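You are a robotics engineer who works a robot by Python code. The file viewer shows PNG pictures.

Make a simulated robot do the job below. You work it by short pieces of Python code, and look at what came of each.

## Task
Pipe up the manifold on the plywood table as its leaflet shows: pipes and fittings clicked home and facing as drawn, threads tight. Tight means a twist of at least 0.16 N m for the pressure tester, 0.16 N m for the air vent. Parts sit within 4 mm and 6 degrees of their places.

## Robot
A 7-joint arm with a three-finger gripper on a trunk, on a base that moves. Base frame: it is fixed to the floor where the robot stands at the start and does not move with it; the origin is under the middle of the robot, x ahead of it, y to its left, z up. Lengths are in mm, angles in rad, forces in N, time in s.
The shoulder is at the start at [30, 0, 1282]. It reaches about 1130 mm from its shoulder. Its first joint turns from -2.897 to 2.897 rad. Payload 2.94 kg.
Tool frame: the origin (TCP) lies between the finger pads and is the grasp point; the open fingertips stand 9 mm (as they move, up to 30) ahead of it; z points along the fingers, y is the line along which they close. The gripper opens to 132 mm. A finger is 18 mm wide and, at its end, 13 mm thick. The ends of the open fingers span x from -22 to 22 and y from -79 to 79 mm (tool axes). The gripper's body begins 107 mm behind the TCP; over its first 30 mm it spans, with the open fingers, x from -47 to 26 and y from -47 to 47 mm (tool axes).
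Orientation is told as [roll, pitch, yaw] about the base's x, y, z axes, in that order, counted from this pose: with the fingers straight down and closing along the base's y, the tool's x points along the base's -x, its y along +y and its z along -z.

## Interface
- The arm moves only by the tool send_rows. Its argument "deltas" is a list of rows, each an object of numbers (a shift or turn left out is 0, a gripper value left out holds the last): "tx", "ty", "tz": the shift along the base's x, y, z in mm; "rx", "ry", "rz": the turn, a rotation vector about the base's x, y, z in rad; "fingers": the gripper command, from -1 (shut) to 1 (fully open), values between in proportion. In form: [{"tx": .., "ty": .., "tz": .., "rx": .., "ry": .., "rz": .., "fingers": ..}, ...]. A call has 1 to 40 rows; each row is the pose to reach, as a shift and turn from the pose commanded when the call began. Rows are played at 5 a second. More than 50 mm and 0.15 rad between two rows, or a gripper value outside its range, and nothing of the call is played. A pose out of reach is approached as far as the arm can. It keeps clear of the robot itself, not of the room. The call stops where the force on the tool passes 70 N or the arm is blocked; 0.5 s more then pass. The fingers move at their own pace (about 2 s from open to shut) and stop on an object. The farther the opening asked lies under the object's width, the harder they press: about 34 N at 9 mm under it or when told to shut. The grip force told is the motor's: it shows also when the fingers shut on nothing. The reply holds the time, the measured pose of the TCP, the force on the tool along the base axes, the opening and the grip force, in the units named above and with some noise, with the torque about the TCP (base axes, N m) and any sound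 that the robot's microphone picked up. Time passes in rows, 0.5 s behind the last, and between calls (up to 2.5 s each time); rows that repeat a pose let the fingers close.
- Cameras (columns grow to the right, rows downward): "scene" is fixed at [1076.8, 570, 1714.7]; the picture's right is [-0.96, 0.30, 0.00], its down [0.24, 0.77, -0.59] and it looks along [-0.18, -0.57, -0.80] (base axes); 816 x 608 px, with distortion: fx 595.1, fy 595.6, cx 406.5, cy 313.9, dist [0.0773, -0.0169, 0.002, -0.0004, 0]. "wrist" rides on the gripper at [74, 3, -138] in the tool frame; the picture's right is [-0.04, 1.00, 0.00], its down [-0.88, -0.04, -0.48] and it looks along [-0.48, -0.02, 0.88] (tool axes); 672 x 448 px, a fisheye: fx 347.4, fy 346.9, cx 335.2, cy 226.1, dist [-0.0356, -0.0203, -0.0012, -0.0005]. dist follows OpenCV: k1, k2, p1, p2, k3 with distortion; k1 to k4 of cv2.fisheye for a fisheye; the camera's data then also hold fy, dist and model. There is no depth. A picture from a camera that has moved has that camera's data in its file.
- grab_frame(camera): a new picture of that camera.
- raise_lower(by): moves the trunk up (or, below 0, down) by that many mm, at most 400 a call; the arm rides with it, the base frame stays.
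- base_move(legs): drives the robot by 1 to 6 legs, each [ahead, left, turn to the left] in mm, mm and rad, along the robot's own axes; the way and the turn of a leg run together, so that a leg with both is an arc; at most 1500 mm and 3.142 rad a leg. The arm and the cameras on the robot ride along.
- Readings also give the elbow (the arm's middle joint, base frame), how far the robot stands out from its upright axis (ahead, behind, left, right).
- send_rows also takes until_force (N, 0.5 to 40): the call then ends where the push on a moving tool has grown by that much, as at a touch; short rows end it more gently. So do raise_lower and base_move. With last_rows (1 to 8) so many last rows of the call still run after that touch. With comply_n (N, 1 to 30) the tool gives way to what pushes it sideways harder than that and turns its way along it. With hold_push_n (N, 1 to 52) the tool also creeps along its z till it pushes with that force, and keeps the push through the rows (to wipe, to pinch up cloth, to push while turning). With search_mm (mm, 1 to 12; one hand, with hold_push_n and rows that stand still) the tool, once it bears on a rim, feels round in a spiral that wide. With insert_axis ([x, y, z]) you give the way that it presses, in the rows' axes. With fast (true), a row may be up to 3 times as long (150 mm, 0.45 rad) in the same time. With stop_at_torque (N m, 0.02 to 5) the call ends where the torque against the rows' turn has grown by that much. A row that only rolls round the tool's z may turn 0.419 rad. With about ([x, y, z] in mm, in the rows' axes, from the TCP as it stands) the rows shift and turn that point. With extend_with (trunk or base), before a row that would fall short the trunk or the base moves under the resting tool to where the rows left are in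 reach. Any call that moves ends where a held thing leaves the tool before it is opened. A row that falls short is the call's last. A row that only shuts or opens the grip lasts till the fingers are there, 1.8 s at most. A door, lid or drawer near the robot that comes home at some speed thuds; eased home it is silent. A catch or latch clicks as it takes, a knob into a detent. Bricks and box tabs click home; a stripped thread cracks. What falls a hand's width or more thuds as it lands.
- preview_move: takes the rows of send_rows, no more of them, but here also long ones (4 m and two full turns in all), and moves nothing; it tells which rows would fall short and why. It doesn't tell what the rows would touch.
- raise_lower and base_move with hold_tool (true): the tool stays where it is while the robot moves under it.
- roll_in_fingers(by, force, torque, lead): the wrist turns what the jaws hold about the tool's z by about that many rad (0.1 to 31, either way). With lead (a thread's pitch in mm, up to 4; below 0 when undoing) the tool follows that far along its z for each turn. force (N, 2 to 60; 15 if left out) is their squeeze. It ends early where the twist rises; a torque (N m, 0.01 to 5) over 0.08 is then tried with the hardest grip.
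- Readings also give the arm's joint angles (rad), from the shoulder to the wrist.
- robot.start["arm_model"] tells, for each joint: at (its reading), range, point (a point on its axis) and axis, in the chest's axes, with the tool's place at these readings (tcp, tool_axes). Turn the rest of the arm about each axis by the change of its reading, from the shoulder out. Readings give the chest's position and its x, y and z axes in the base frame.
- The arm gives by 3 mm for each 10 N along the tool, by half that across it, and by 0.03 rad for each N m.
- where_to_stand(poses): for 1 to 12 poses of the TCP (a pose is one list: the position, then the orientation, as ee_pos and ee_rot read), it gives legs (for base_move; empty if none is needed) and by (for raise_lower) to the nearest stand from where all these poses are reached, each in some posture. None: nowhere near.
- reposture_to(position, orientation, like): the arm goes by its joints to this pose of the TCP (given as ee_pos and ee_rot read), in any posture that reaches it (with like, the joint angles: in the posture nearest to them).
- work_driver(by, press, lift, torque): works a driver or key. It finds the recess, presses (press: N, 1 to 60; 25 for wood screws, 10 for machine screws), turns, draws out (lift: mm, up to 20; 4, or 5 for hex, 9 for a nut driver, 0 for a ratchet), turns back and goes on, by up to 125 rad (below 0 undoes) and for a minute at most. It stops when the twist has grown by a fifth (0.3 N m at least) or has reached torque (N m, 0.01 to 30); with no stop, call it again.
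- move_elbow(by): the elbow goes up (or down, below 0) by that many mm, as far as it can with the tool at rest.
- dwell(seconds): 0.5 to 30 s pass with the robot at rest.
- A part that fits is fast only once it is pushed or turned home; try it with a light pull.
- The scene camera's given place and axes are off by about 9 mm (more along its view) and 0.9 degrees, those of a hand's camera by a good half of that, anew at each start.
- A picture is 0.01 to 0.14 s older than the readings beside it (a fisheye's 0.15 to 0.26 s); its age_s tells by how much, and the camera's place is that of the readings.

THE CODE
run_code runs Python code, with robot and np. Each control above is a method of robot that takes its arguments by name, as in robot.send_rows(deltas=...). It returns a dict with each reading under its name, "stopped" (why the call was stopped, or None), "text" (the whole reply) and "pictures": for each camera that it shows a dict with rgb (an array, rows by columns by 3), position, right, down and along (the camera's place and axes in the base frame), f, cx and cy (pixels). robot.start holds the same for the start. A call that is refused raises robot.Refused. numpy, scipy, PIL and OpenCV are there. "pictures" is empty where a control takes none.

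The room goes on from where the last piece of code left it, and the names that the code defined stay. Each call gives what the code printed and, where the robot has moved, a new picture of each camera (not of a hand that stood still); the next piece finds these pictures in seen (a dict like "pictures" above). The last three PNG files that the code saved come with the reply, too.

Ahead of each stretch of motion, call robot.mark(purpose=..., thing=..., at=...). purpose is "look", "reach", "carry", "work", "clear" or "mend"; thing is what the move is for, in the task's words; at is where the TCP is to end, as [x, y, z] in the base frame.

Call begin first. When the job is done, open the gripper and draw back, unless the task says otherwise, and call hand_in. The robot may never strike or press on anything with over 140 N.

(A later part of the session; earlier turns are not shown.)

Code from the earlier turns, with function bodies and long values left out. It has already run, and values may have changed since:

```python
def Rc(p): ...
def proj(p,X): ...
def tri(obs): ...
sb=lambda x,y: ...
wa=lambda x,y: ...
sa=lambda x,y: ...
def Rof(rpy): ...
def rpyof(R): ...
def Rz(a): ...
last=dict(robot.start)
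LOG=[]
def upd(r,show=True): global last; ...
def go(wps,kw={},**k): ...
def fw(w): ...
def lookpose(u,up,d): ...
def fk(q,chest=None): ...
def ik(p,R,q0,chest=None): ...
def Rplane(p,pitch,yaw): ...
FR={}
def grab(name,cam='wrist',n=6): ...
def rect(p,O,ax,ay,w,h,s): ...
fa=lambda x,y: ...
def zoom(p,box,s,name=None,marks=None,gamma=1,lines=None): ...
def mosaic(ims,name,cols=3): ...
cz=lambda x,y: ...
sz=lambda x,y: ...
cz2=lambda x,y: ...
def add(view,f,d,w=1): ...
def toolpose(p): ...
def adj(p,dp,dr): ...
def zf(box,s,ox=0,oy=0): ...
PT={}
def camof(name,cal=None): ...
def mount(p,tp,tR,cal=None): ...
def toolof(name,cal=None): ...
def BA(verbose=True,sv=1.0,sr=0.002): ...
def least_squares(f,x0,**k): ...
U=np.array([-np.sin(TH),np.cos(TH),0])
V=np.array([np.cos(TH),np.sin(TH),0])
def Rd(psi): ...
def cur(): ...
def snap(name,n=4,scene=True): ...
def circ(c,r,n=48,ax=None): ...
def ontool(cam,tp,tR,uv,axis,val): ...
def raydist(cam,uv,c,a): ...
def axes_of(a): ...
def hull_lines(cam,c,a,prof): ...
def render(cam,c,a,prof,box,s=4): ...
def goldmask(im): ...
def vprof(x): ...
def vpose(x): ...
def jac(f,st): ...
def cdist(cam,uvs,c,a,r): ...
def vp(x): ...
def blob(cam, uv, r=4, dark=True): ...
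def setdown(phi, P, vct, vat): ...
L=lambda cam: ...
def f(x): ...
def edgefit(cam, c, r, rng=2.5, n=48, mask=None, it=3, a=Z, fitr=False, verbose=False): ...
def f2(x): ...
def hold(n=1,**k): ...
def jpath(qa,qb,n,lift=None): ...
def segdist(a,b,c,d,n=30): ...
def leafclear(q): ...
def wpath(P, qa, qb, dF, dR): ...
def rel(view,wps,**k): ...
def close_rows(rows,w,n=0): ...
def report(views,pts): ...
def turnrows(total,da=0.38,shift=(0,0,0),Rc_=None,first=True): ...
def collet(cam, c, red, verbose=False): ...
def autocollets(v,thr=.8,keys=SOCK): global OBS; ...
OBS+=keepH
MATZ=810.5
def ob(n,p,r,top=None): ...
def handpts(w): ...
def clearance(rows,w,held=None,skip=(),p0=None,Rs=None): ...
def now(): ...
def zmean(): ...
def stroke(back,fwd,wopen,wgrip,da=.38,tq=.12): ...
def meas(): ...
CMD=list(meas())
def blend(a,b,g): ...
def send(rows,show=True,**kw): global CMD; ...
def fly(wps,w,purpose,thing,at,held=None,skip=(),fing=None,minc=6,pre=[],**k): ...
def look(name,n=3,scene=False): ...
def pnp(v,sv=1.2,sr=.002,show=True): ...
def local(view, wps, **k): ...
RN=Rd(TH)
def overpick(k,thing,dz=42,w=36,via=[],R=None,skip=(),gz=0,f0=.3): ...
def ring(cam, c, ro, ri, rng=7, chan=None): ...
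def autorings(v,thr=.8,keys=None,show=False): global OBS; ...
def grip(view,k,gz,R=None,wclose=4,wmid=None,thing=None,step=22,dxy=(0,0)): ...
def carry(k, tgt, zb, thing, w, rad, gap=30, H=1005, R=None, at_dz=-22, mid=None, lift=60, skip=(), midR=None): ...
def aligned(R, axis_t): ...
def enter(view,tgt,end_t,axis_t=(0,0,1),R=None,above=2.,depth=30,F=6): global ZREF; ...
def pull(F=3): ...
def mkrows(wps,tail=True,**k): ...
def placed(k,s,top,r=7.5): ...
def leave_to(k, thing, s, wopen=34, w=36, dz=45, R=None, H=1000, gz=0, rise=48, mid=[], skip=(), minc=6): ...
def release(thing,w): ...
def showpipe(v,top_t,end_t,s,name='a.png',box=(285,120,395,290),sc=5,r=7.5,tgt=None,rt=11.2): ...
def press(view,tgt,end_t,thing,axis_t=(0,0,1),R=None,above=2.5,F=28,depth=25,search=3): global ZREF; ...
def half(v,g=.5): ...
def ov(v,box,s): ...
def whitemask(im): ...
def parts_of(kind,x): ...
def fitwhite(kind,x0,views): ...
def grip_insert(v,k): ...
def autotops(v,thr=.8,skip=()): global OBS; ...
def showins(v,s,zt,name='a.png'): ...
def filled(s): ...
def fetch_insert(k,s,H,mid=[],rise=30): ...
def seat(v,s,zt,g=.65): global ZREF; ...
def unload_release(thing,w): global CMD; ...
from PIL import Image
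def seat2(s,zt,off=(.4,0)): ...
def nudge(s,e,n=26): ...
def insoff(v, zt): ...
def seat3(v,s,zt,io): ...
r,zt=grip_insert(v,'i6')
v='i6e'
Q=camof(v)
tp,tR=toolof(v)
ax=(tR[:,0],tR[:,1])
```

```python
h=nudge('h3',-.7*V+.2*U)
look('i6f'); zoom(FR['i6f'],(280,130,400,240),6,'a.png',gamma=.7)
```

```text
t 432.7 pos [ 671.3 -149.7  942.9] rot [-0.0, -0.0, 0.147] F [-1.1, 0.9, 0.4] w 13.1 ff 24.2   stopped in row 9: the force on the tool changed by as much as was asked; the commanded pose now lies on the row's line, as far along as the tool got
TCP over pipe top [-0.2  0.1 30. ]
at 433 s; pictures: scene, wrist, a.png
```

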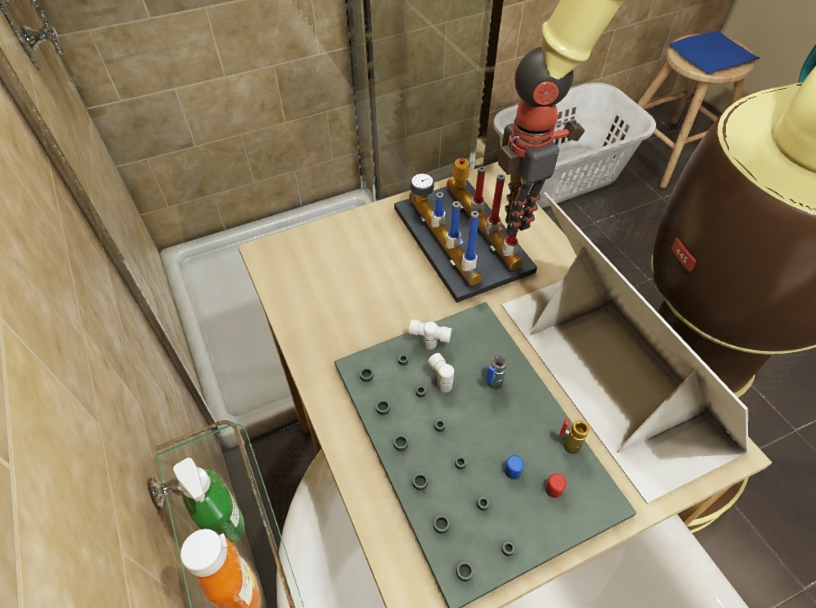

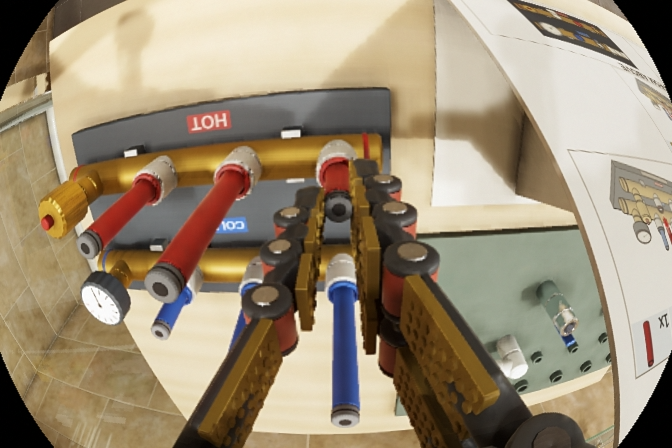

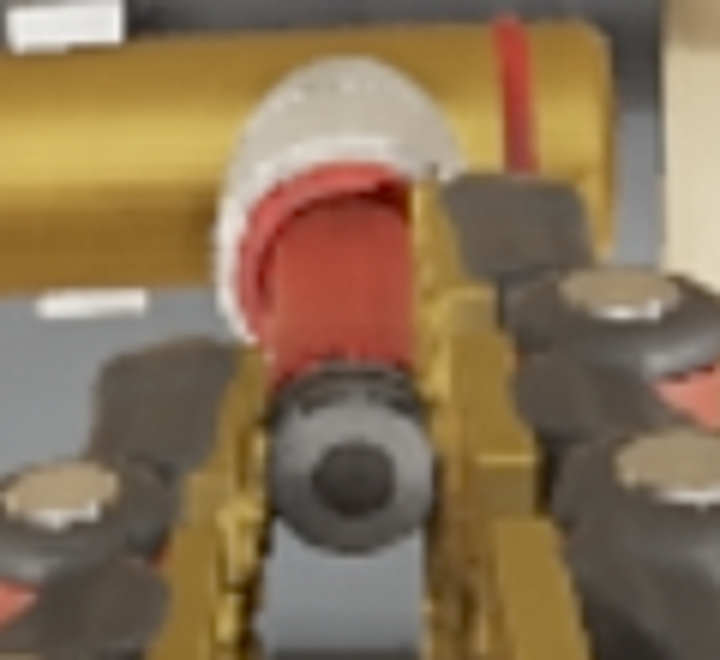

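```python
look('i6f',n=8)
zoom(FR['i6f'],(60,200,400,440),4,'a.png',gamma=.7)
ims=[Image.fromarray(FR[k]['rgb']).resize((504,336)) for k in ['A','B','C','W0','D','D2']]
M=Image.new('RGB',(1512,672))
for i,im in enumerate(ims): M.paste(im,((i%3)*504,(i//3)*336))
M.save('b.png')
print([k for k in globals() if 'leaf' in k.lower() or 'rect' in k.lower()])
import os; print([f for f in os.listdir('.') if f.endswith('.png')])
```

```text
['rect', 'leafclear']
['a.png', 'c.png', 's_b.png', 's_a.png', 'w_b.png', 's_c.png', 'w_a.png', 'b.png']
at 433 s; pictures: a.png, b.png
```

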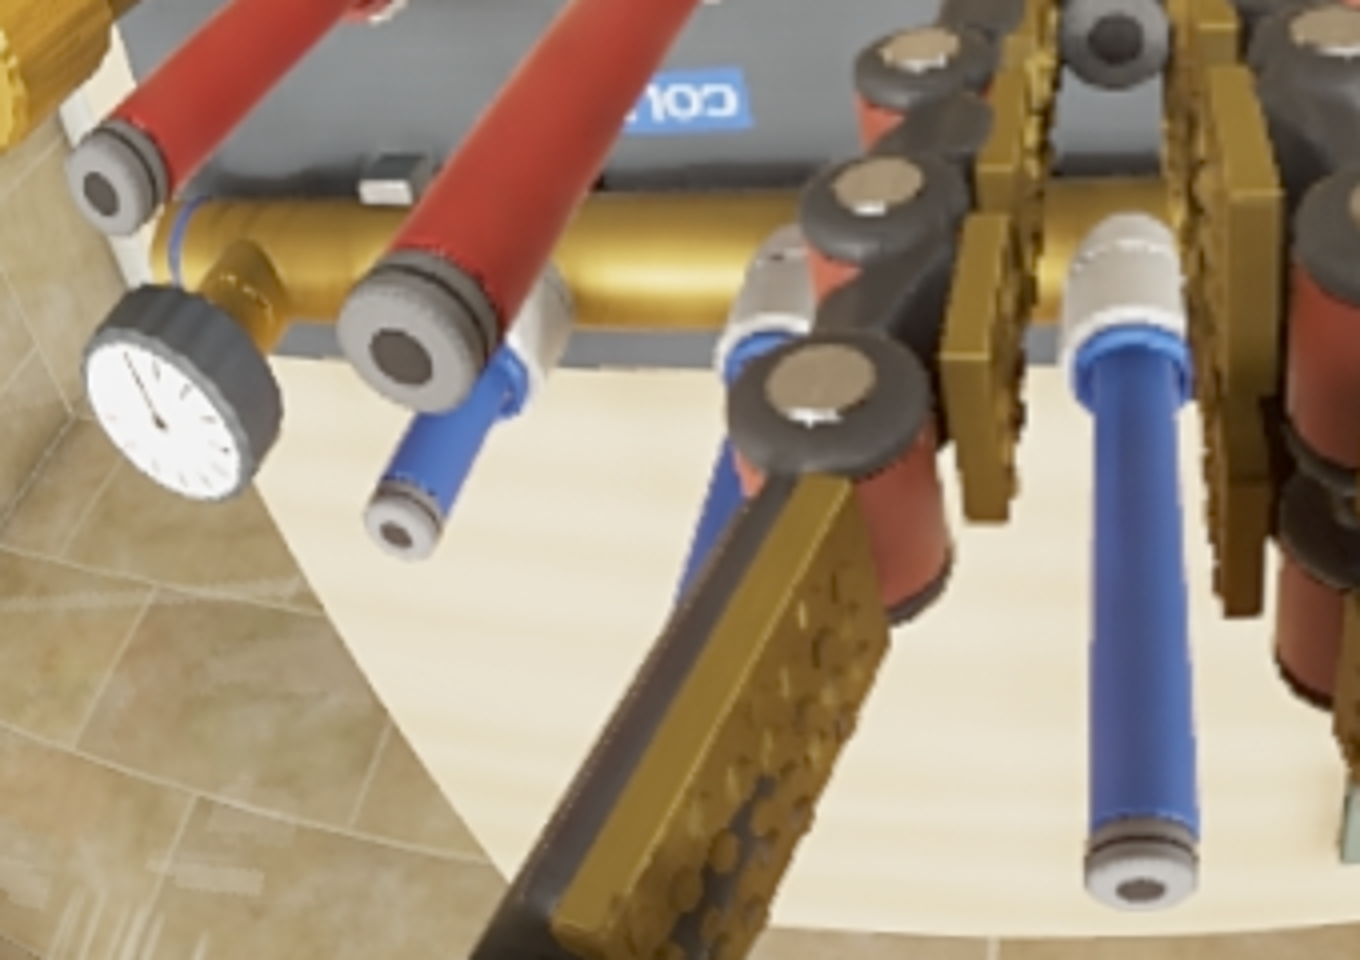

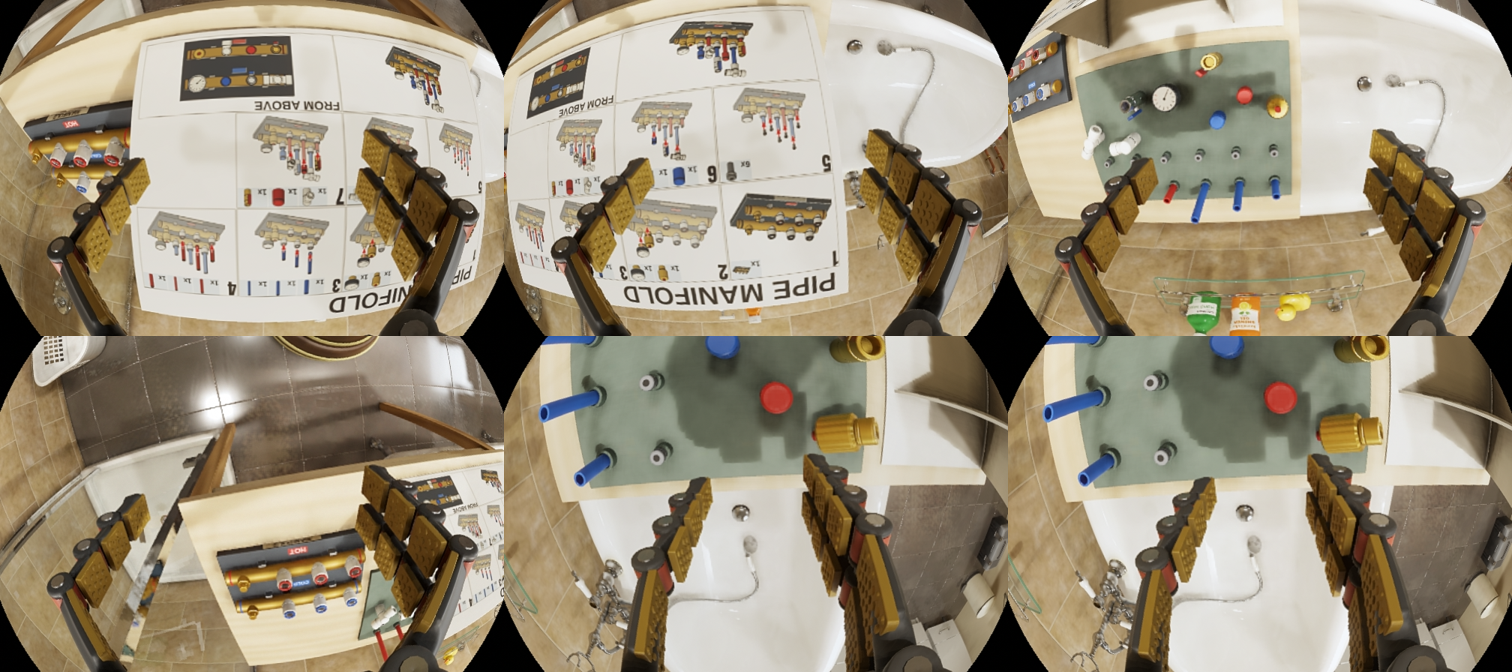

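```python
zoom(FR['A'],(230,35,400,145),8).rotate(180).save('a.png')
a=zoom(FR['A'],(315,140,455,280),6).rotate(180); b=zoom(FR['B'],(205,15,345,115),7).rotate(180)
M=Image.new('RGB',(1820,840)); M.paste(a,(0,0)); M.paste(b,(840,0)); M.save('b.png')
zoom(FR['B'],(160,120,300,255),7).rotate(180).save('c.png')
```

```text
at 433 s; pictures: a.png, b.png, c.png
```

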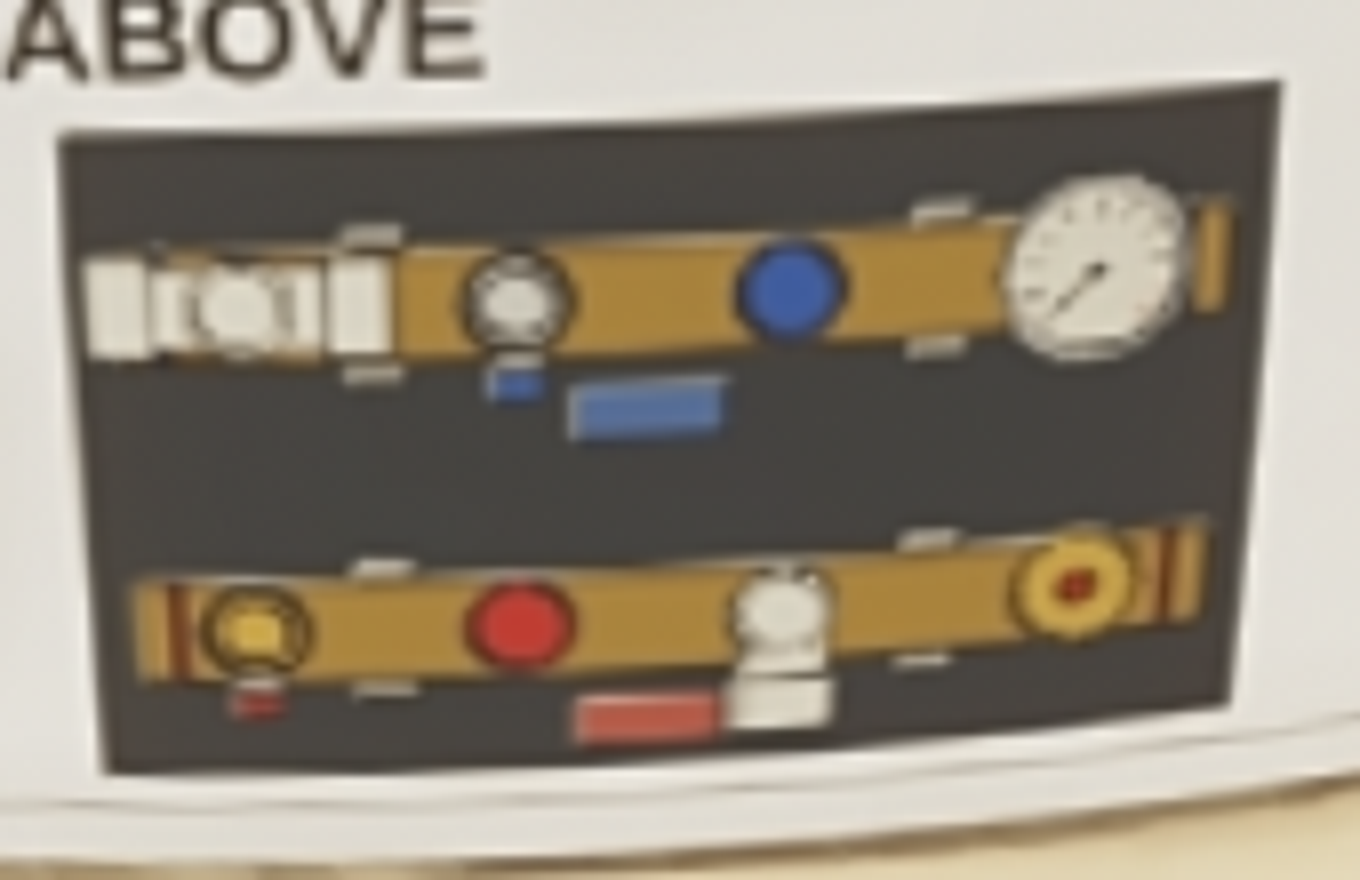

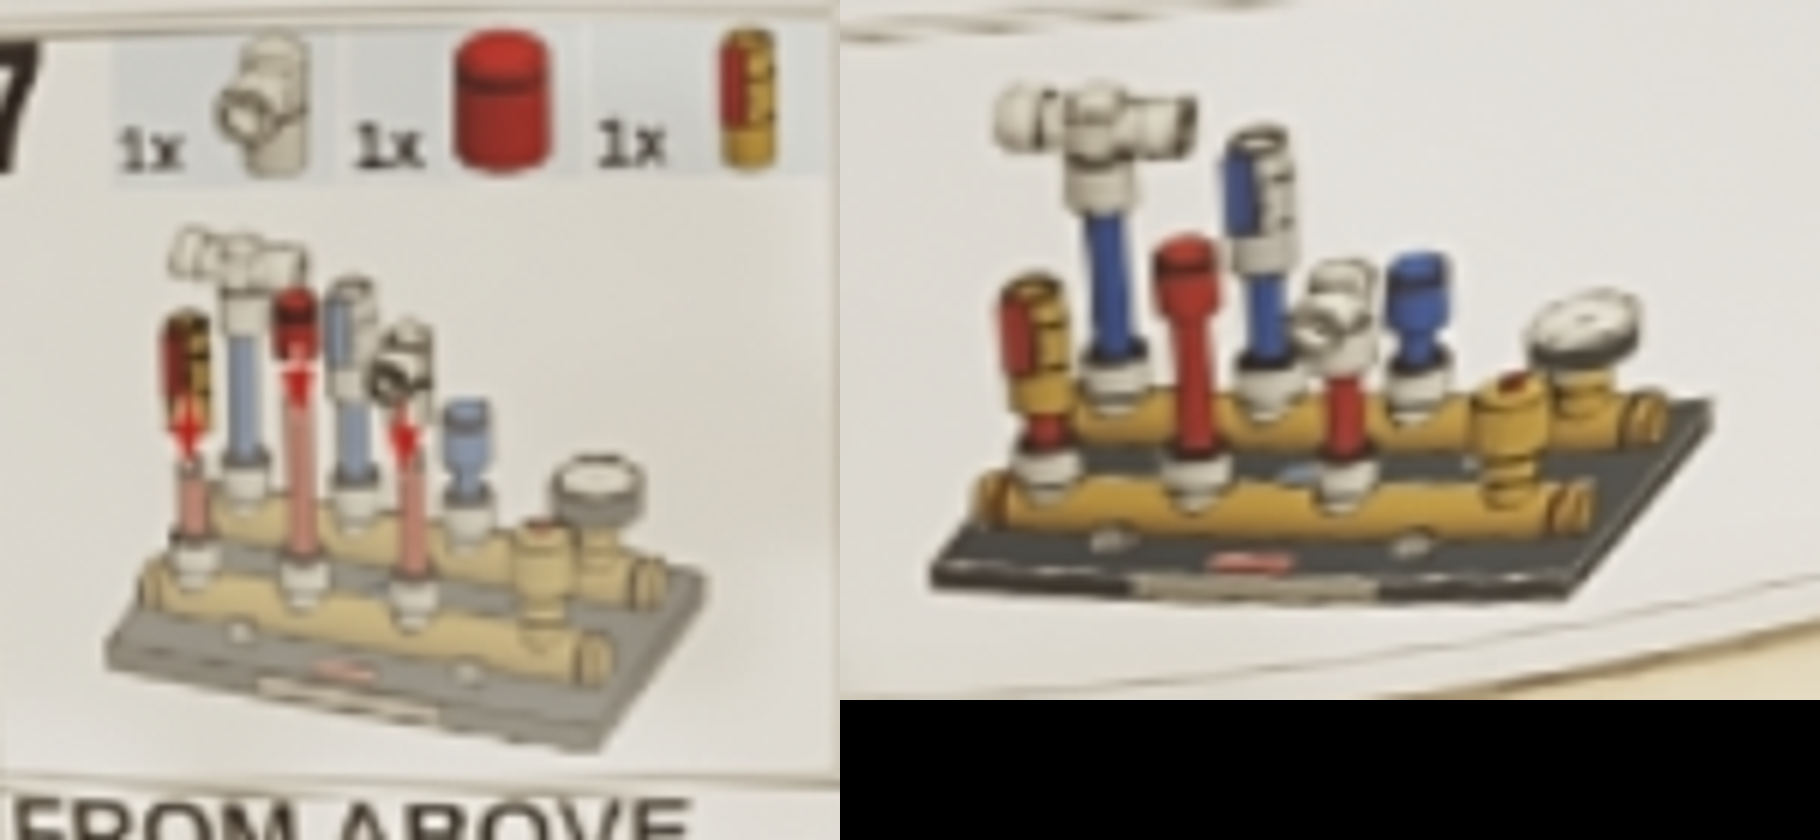

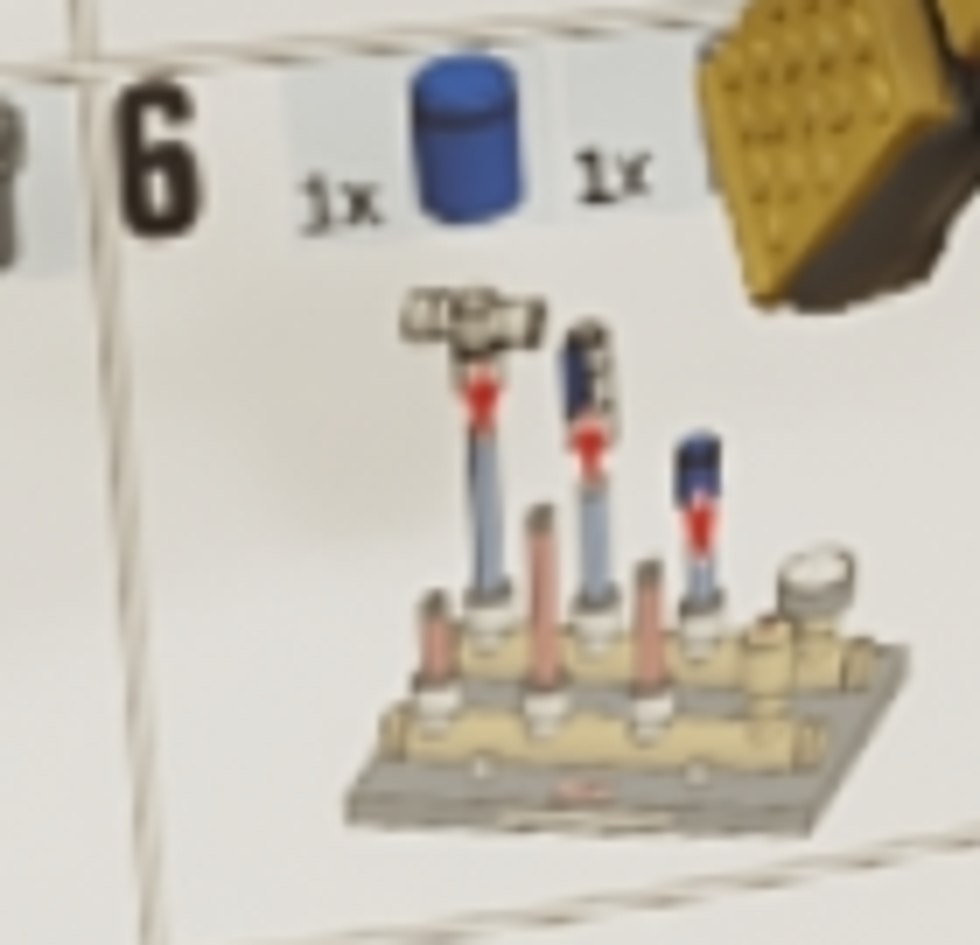

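```python
filled('h3'); unload_release('insert',24)
tp,tR=CMD; p=PT['capb']; print(p)
wps=[(tp+[0,0,55],tR),([700,-140,1022],RN),([790,-85,1022],RN),([p[0]-5,p[1]-45,935],RN),([p[0],p[1],p[2]+68],RN),([p[0],p[1],p[2]+45],RN)]
fly(wps,42,'reach','blue cap',[p[0],p[1],p[2]+8],skip=('ph3','h3'),fing=(fw(42),.4))
v='cb1'; look(v); Q=camof(v)
zoom(Q,(280,110,400,230),7,'a.png',gamma=.8,lines=[proj(Q,circ(p,r)) for r in (11,13)]+[proj(Q,circ(p*[1,1,0]+[0,0,MATZ],13))])
```

```text
[829.3  255.15 842.18]
clearance [('pc3', 14), ('ph2', 17), ('capb', 19), ('capr', 21)]
t 438.5 pos [829.  254.2 887.1] rot [0.002, 0.0, 0.153] F [-0.3, 0.0, -0.2] w 42.0 ff 0.1
at 438 s; pictures: scene, wrist, a.png
```

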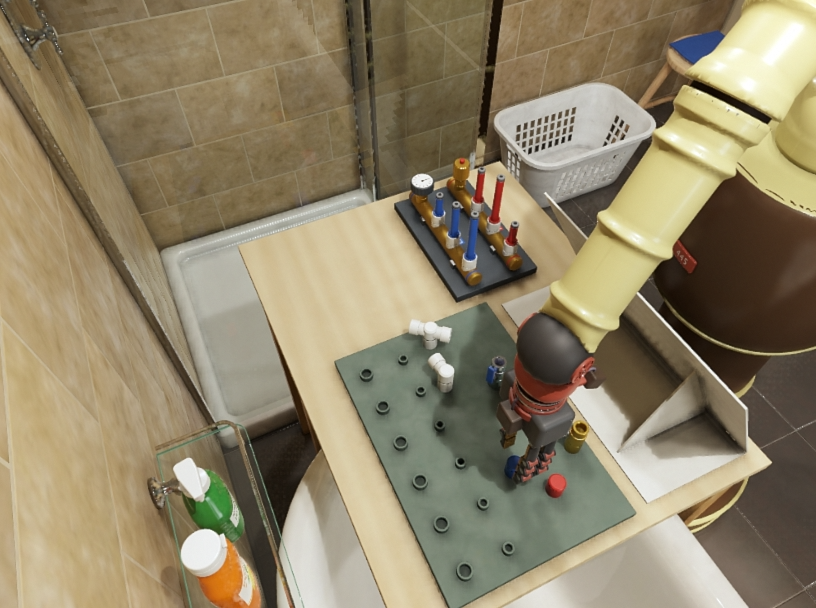

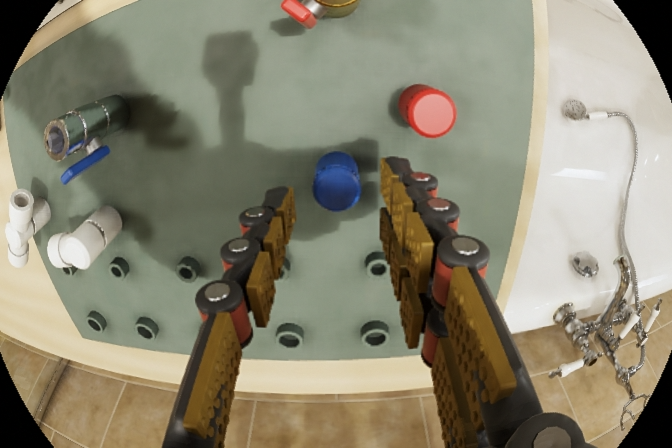

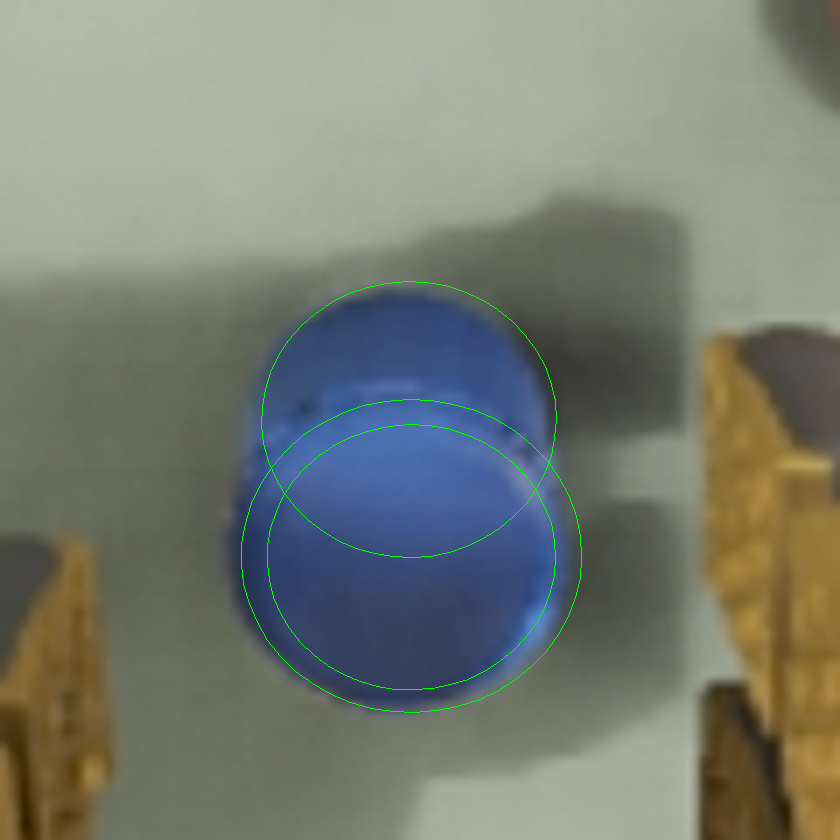

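```python
r,tgt=grip('cb1','capb',7,wclose=12,wmid=36,dxy=(0,-.6))
zb=meas()[0][2]-MATZ; print('lower end at',zb); assert 22<r['width']<28
look('cb2')
carry('capb',PT['nc1'],zb,'blue cap',26,13,gap=14,H=1015,mid=(850,-190),lift=70,at_dz=-25)
v='cb3'; look(v); autotops(v); pnp(v)
def showfit(v,s,zb,h,r=13,io=(0,.4),name='a.png',box=(280,130,400,260),sc=7):
    Q=camof(v); tp,tR=toolof(v); tgt=PT['n'+s]; print('target in tool',(tR.T@(tgt-tp)).round(2)); ax=(tR[:,0],tR[:,1])
    return zoom(Q,box,sc,name,gamma=.7,lines=[proj(Q,circ(tp+tR@[io[0],io[1],z],r,ax=ax)) for z in (zb,zb-h)]+[(proj(Q,circ(tgt,7.25)),(255,255,0))])
showfit(v,'c1',zb,31.7); print(meas()[0]-PT['nc1'])
```

```text
target [829.3  255.15 842.18] vs map [0. 0. 0.]
t 440.8 pos [828.3 254.2 848.2] rot [-0.002, 0.003, 0.145] F [0.5, 0.9, -0.2] w 24.9 ff 33.6   
lower end at 37.694612769082255
clearance [('pc1', 15), ('capr', 16), ('pc2', 30), ('gauge', 51)]
t 445.8 pos [ 780.2 -266.   971.8] rot [-0.002, -0.002, 0.154] F [0.6, -0.9, 0.6] w 24.9 ff 34.0   
pnp cb3 [-0.2 -3.3 -1.5] [-0.02 -0.02 -0.02] rms px 0.38 ['nc2', 'nc3', 'nh3']
target in tool [-0.31  4.65 50.4 ]
[ 0.46 -1.21 51.93]
at 446 s; pictures: scene, wrist, a.png
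```

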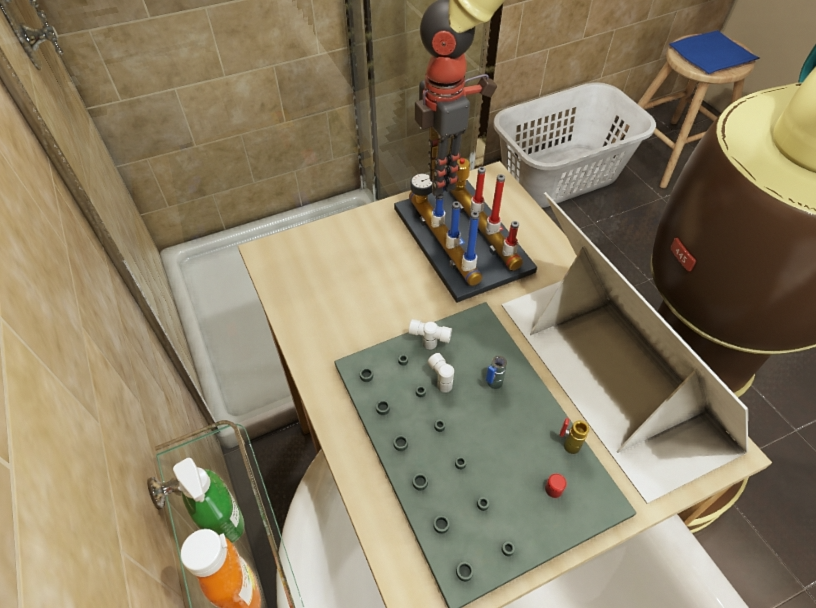

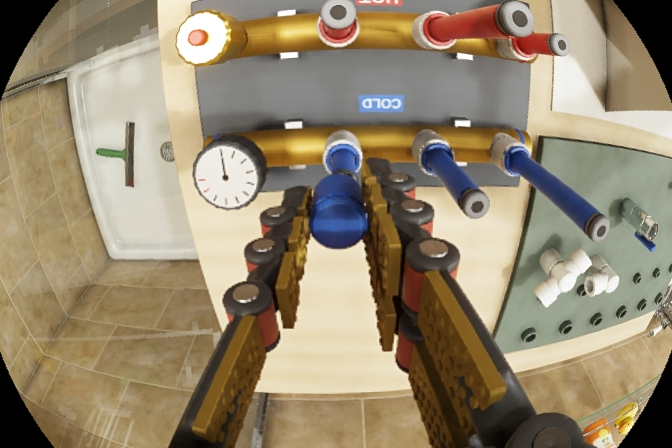

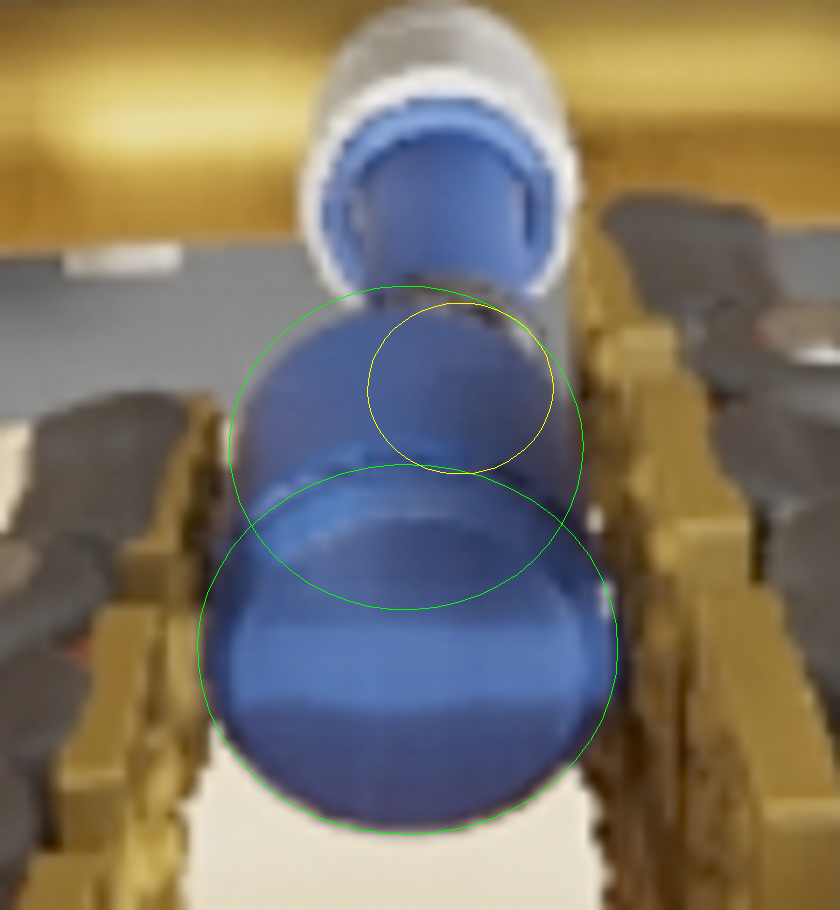

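```python
def pressfit(v,s,zb,io,thing,R=None,F=28,pn=True,tol=1.3):
    global ZREF
    R=RN if R is None else R
    io=np.array([io[0],io[1],zb]); p=PT['n'+s]+[.5,.5,3]-R@io
    b=blend(meas(),CMD,.5)
    send(mkrows([(p,R)],p0=b[0],Rs=b[1],step=12,tail=False),show=False)
    e1=p-meas()[0]; e=e1.copy()
    look(v)
    if pn:
        autotops(v); pnp(v); tp,tR=toolof(v); e2=PT['n'+s]-(tp+tR@io); e=e1*.4+e2*.6; print('left over',e1.round(2),e2.round(2))
    robot.mark(purpose='work',thing=thing,at=(p-[0,0,28]).round(1).tolist())
    if np.hypot(*e[:2])>tol: send([dict(tx=e[0]*.9,ty=e[1]*.9,tz=-1)],show=False)
    ZREF=p[2]-3
    r=send(hold(4,tz=0),hold_push_n=F,search_mm=3); d=ZREF-meas()[0][2]; print('   depth',round(d,1),'off',(meas()[0]-p)[:2].round(1))
    return r,d
r,d=pressfit('cb4','c1',zb,(-.8,.5),'blue cap')
if 'snap' in str(r.get('heard','')): pull()
look('cb5'); zoom(FR['cb5'],(280,130,400,260),6,'a.png',gamma=.7)
```

```text
pnp cb4 [-0.4 -1.1 -1. ] [ 0.   -0.02 -0.02] rms px 0.3 ['nc2', 'nc3', 'nh3']
left over [-0.09 -1.2  -0.03] [-0.2  -0.57 -2.03]
t 450.7 pos [ 780.4 -264.6  933.5] rot [0.0, 0.013, 0.143] F [-4.0, 1.3, 5.0] w 24.9 ff 34.0 {'mean force': [-1.21, -0.77, 4.06], 'the tool went since the first touch': [0.4, -0.6, -0.8], 'heard': 'snap'} ['heard: snap'] stopped in row 4: it sank and bears again, or is held from two sides; the commanded pose is now the measured one
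   depth 24.1 off [0.9 0.3]
pull: FREE? force [-0.8, 1.8, 2.1] rose 1.0 pop stopped in row 8:
at 453 s; pictures: scene, wrist, a.png
```

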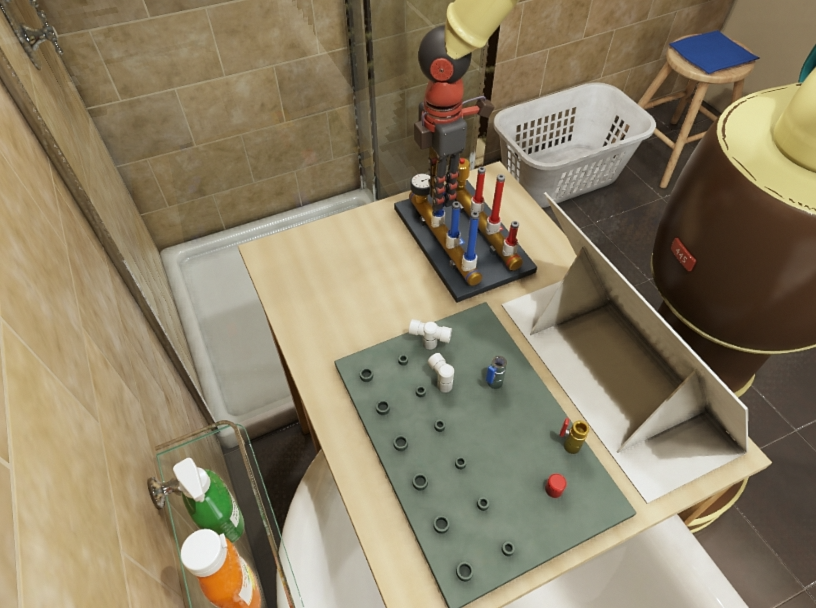

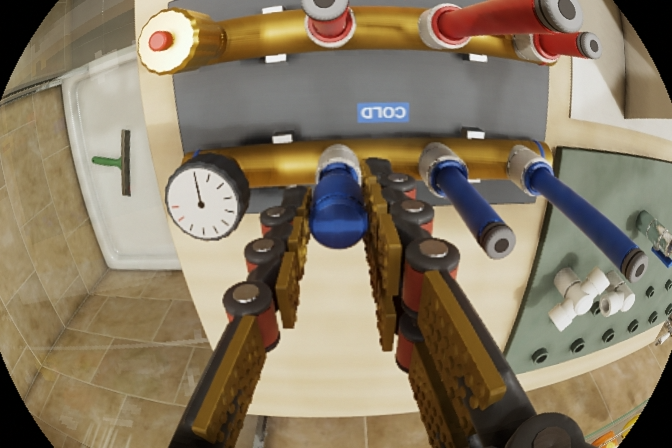

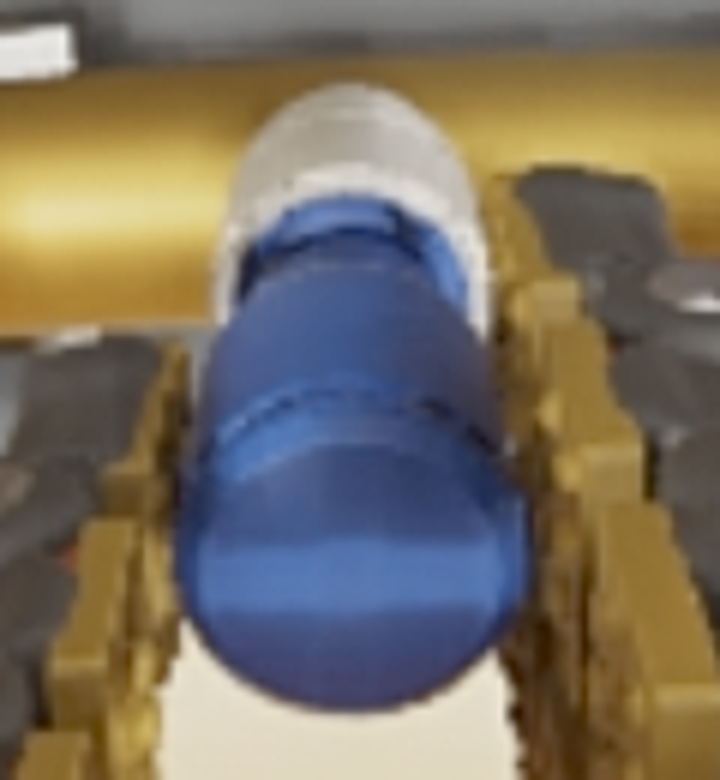

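```python
for i,l in enumerate(LOG):
    if 'heard' in l or (i>0 and 'heard' in LOG[i-1]):
        print(i,l['time'],l['ee_pos'],l['ee_rot'],'F',l['force'],'T',l['torque'],l.get('mean force',''),l.get('the tool went since the first touch',''),l.get('heard',''),(l['stopped'] or '')[:40])
print(LOG[-1]['text']); print(LOG[-2]['text'])
```

```text
34 203.5 [779.7, -265.7, 912.4] [0.006, -0.012, 0.14] F [-4.1, 2.0, 5.6] T [0.03, 0.01, -0.07] [0.32, -1.8, 4.64] [-0.3, -0.5, -1.3] snap stopped in row 4: it sank and bears agai
35 204.2 [779.5, -265.7, 912.4] [0.005, -0.014, 0.141] F [-2.7, 2.4, 0.5] T [0.03, 0.03, -0.04]    
36 205.2 [780.5, -265.0, 913.2] [0.005, -0.018, 0.141] F [-1.3, 0.1, 1.4] T [-0.01, 0.04, 0.04]   pop stopped in row 2: the force on the tool 
37 207.6 [780.7, -264.7, 934.6] [0.008, -0.014, 0.142] F [-1.8, 1.3, 1.9] T [0.05, 0.09, -0.01]    stopped in row 6: the force on the tool 
39 211.4 [780.8, -264.9, 910.6] [0.01, -0.001, 0.136] F [-4.2, 1.5, 3.8] T [0.04, 0.03, -0.01] [-1.63, 0.23, 5.33] [0.0, -0.1, -0.8] snap stopped in row 4: it sank and bears agai
40 213.0 [780.7, -264.9, 910.6] [0.008, -0.003, 0.135] F [-1.1, 2.1, -0.4] T [0.05, 0.01, -0.02]    stopped in row 5: the force on the tool 
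46 231.8 [770.2, -202.3, 927.4] [-0.003, 0.008, 0.144] F [-2.7, 0.1, 4.4] T [0.02, 0.04, -0.04] [0.89, -0.94, 4.61] [0.8, -0.3, -0.9] snap stopped in row 4: it sank and bears agai
47 233.5 [770.1, -202.3, 927.4] [-0.003, 0.005, 0.147] F [0.6, 1.2, -1.9] T [0.08, 0.04, -0.05]    stopped in row 6: the force on the tool 
53 250.0 [761.3, -136.0, 946.6] [0.002, 0.02, 0.149] F [-4.2, 1.9, 3.3] T [0.02, -0.06, -0.05] [-1.28, -0.73, 7.8] [0.2, -0.6, -22.9] snap stopped in row 4: it sank and bears agai
54 252.0 [761.0, -136.0, 946.6] [0.002, 0.016, 0.149] F [0.3, 0.6, -2.2] T [-0.02, -0.09, 0.0]    stopped in row 7: the force on the tool 
60 268.8 [692.1, -278.2, 926.8] [0.004, 0.007, 0.147] F [-3.4, 1.5, 4.3] T [0.01, -0.1, 0.01] [-0.52, -0.42, 4.0] [0.1, -0.5, -0.8] snap stopped in row 4: it sank and bears agai
61 270.4 [692.0, -278.2, 926.8] [0.003, 0.005, 0.146] F [-1.3, 2.6, -1.5] T [0.04, -0.02, -0.08]    stopped in row 5: the force on the tool 
67 288.7 [681.4, -215.2, 946.6] [0.003, 0.005, 0.155] F [-3.4, 1.1, 3.1] T [0.09, -0.05, -0.01] [0.29, -1.4, 4.09] [0.4, -0.7, -0.8] snap stopped in row 4: it sank and bears agai
68 290.4 [681.2, -215.2, 946.6] [0.003, 0.003, 0.155] F [-1.7, 1.5, -1.9] T [0.1, -0.07, -0.02]    stopped in row 6: the force on the tool 
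74 310.2 [671.6, -149.3, 910.3] [0.001, 0.003, 0.143] F [-1.8, -0.6, 3.0] T [-0.04, 0.06, -0.08] [1.78, -0.39, 3.8] [0.6, 0.1, -0.8] snap stopped in row 4: it sank and bears agai
75 311.5 [671.4, -149.3, 910.3] [-0.001, -0.001, 0.145] F [-0.3, -0.5, -1.7] T [0.0, 0.04, -0.03]    stopped in row 4: the force on the tool 
131 450.7 [780.5, -265.0, 931.8] [-0.001, 0.012, 0.142] F [-4.0, 1.3, 5.0] T [0.07, 0.0, -0.01] [-1.21, -0.77, 4.06] [0.4, -0.6, -0.8] snap stopped in row 4: it sank and bears agai
132 452.8 [779.3, -265.1, 933.6] [-0.003, 0.011, 0.144] F [-0.8, 1.8, 2.1] T [0.06, 0.03, 0.02]   pop stopped in row 8: the force on the tool 
time: 452.8
ee_pos: [779.3, -265.1, 933.6]
ee_rot: [-0.003, 0.011, 0.144]
force: [-0.8, 1.8, 2.1]
torque: [0.06, 0.03, 0.02]
width: 24.9
finger_force: 33.6
joint angles: [0.454, 0.531, 0.639, 1.386, -0.014, 0.592, -0.586]
elbow: [539.5, -151.0, 1525.3]
joints allow a turn about the tool's z of: [3.491, -2.269]
trunk travel left (down, up): [-348.0, 192.0]
robot x, y, heading: [208.4, -2.3, -0.003]
stands out: [638.0, 284.0, 271.0, 323.0]
chest position: [216.8, -1.1, 1282.3]
chest axes: [[1.0, -0.0023, -0.0047], [0.0023, 1.0, 0.001], [0.0047, -0.0011, 1.0]]
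heard: pop
stopped in row 8: the force on the tool changed by as much as was asked; the commanded pose now lies on the row's line, as far along as the tool got
time: 450.7
ee_pos: [780.5, -265.0, 931.8]
ee_rot: [-0.001, 0.012, 0.142]
force: [-4.0, 1.3, 5.0]
mean force: [-1.21, -0.77, 4.06]
torque: [0.07, 0.0, -0.01]
width: 24.9
finger_force: 34.0
joint angles: [0.452, 0.534, 0.639, 1.384, -0.012, 0.593, -0.588]
elbow: [542.4, -148.9, 1523.5]
joints allow a turn about the tool's z of: [3.491, -2.269]
the tool went since the first touch: [0.4, -0.6, -0.8]
trunk travel left (down, up): [-348.0, 192.0]
robot x, y, heading: [208.5, -2.3, -0.003]
stands out: [638.0, 284.0, 271.0, 323.0]
chest position: [216.3, -1.0, 1282.1]
chest axes: [[1.0, -0.0023, -0.0043], [0.0023, 1.0, 0.001], [0.0043, -0.0011, 1.0]]
heard: snap
stopped in row 4: it sank and bears again, or is held from two sides; the commanded pose is now the measured one
at 453 s; pictures: none, as the robot has not moved
```

```python
p=meas()[0]
robot.mark(purpose='mend',thing='blue cap',at=(p+[0,0,26]).round(1).tolist())
r=send([dict(tz=float(z)) for z in (2,6,11,16,21,24.5,26)],until_force=6)
v='cb6'; look(v,scene=True); autotops(v); pnp(v); showfit(v,'c1',zb,31.7,io=(-.8,.5)); print(meas()[0]-PT['nc1'])
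zoom(FR['s'+v],(400,150,500,250),8,'b.png')
```

```text
t 454.5 pos [ 780.4 -265.3  959. ] rot [-0.004, 0.011, 0.144] F [-0.5, -0.1, 0.2] w 24.9 ff 33.6   
pnp cb6 [-0.  -1.  -2.8] [-0.02 -0.03 -0.05] rms px 0.33 ['nc2', 'nc3', 'nh3']
target in tool [ 0.03  1.8  36.25]
[ 0.66 -0.54 39.05]
at 455 s; pictures: scene, wrist, a.png, b.png
```

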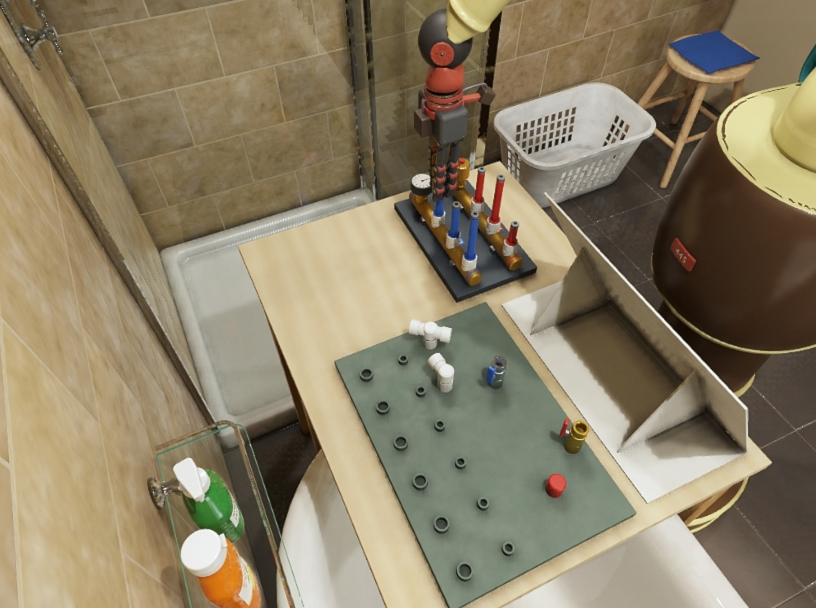

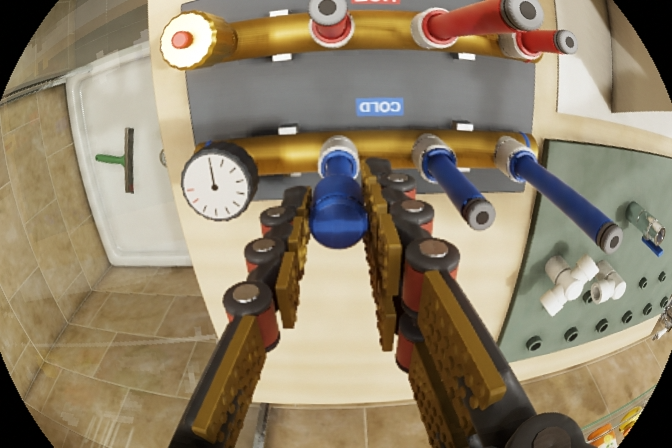

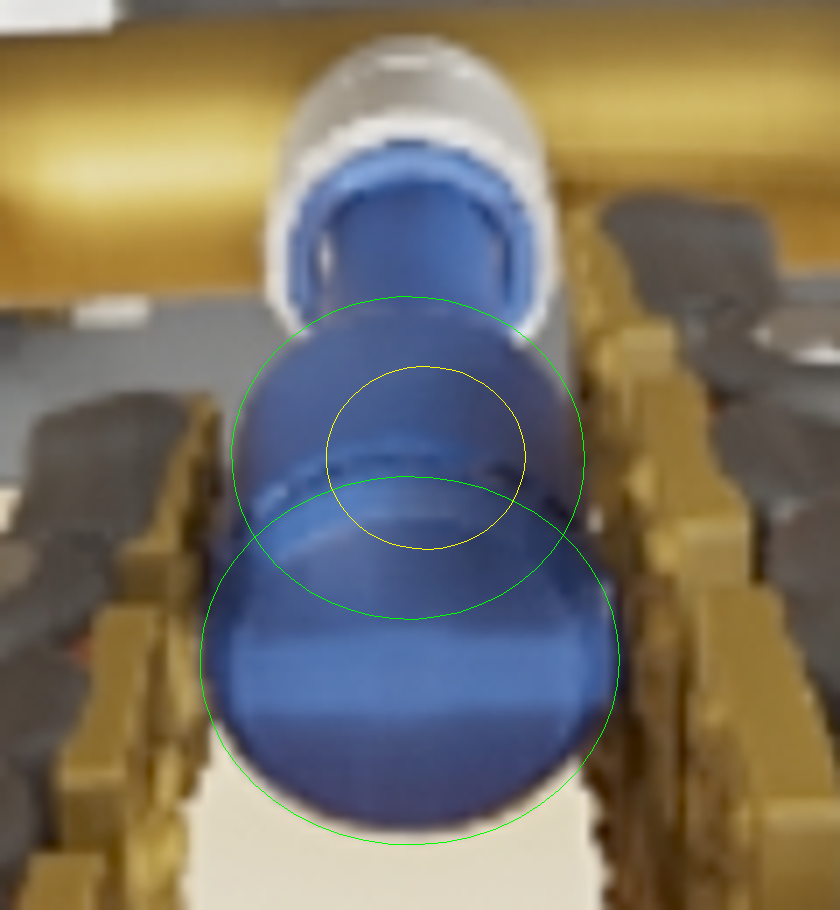

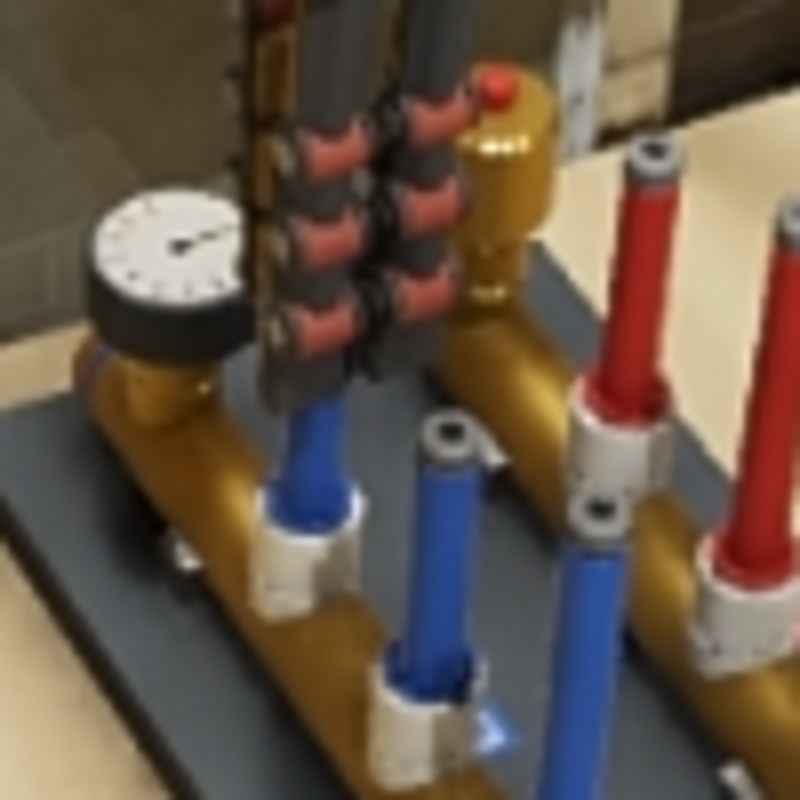

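```python
def pull2(F=2.6):
    global CMD
    z0=meas()[0][2]; f=np.array(last.get('mean force',last['force'])); f0=float(np.clip((min(f[2],5)+last['force'][2])/2,0,6)); a=(f0+F)*.3
    r=send([dict(tz=a*k) for k in (.5,.8,1,1,1)],show=False); dz=meas()[0][2]-z0
    print('pull: mean force',r.get('mean force'),'force',r['force'],'asked',round(a,1),'rose',round(dz,1),r.get('heard',''))
    return r
robot.mark(purpose='work',thing='blue cap',at=(meas()[0]-[0,0,26]).round(1).tolist())
r=send(hold(4,tz=0),hold_push_n=30,search_mm=3); print('depth',ZREF-meas()[0][2])
if 'snap' in str(r.get('heard','')): r=pull2()
```

```text
t 458.8 pos [ 779.9 -264.8  933.9] rot [0.008, 0.024, 0.144] F [-3.4, 0.9, 3.3] w 24.9 ff 33.8 {'mean force': [-2.19, 0.4, 8.55], 'the tool went since the first touch': [-0.9, 0.3, -23.8], 'heard': 'snap'} ['heard: snap'] stopped in row 4: it sank and bears again, or is held from two sides; the commanded pose is now the measured one
depth 23.716362788085007
pull: mean force [-1.09, 2.4, -2.72] force [-0.5, 3.1, -2.9] asked 2.0 rose -0.4
at 460 s; pictures: scene, wrist
```

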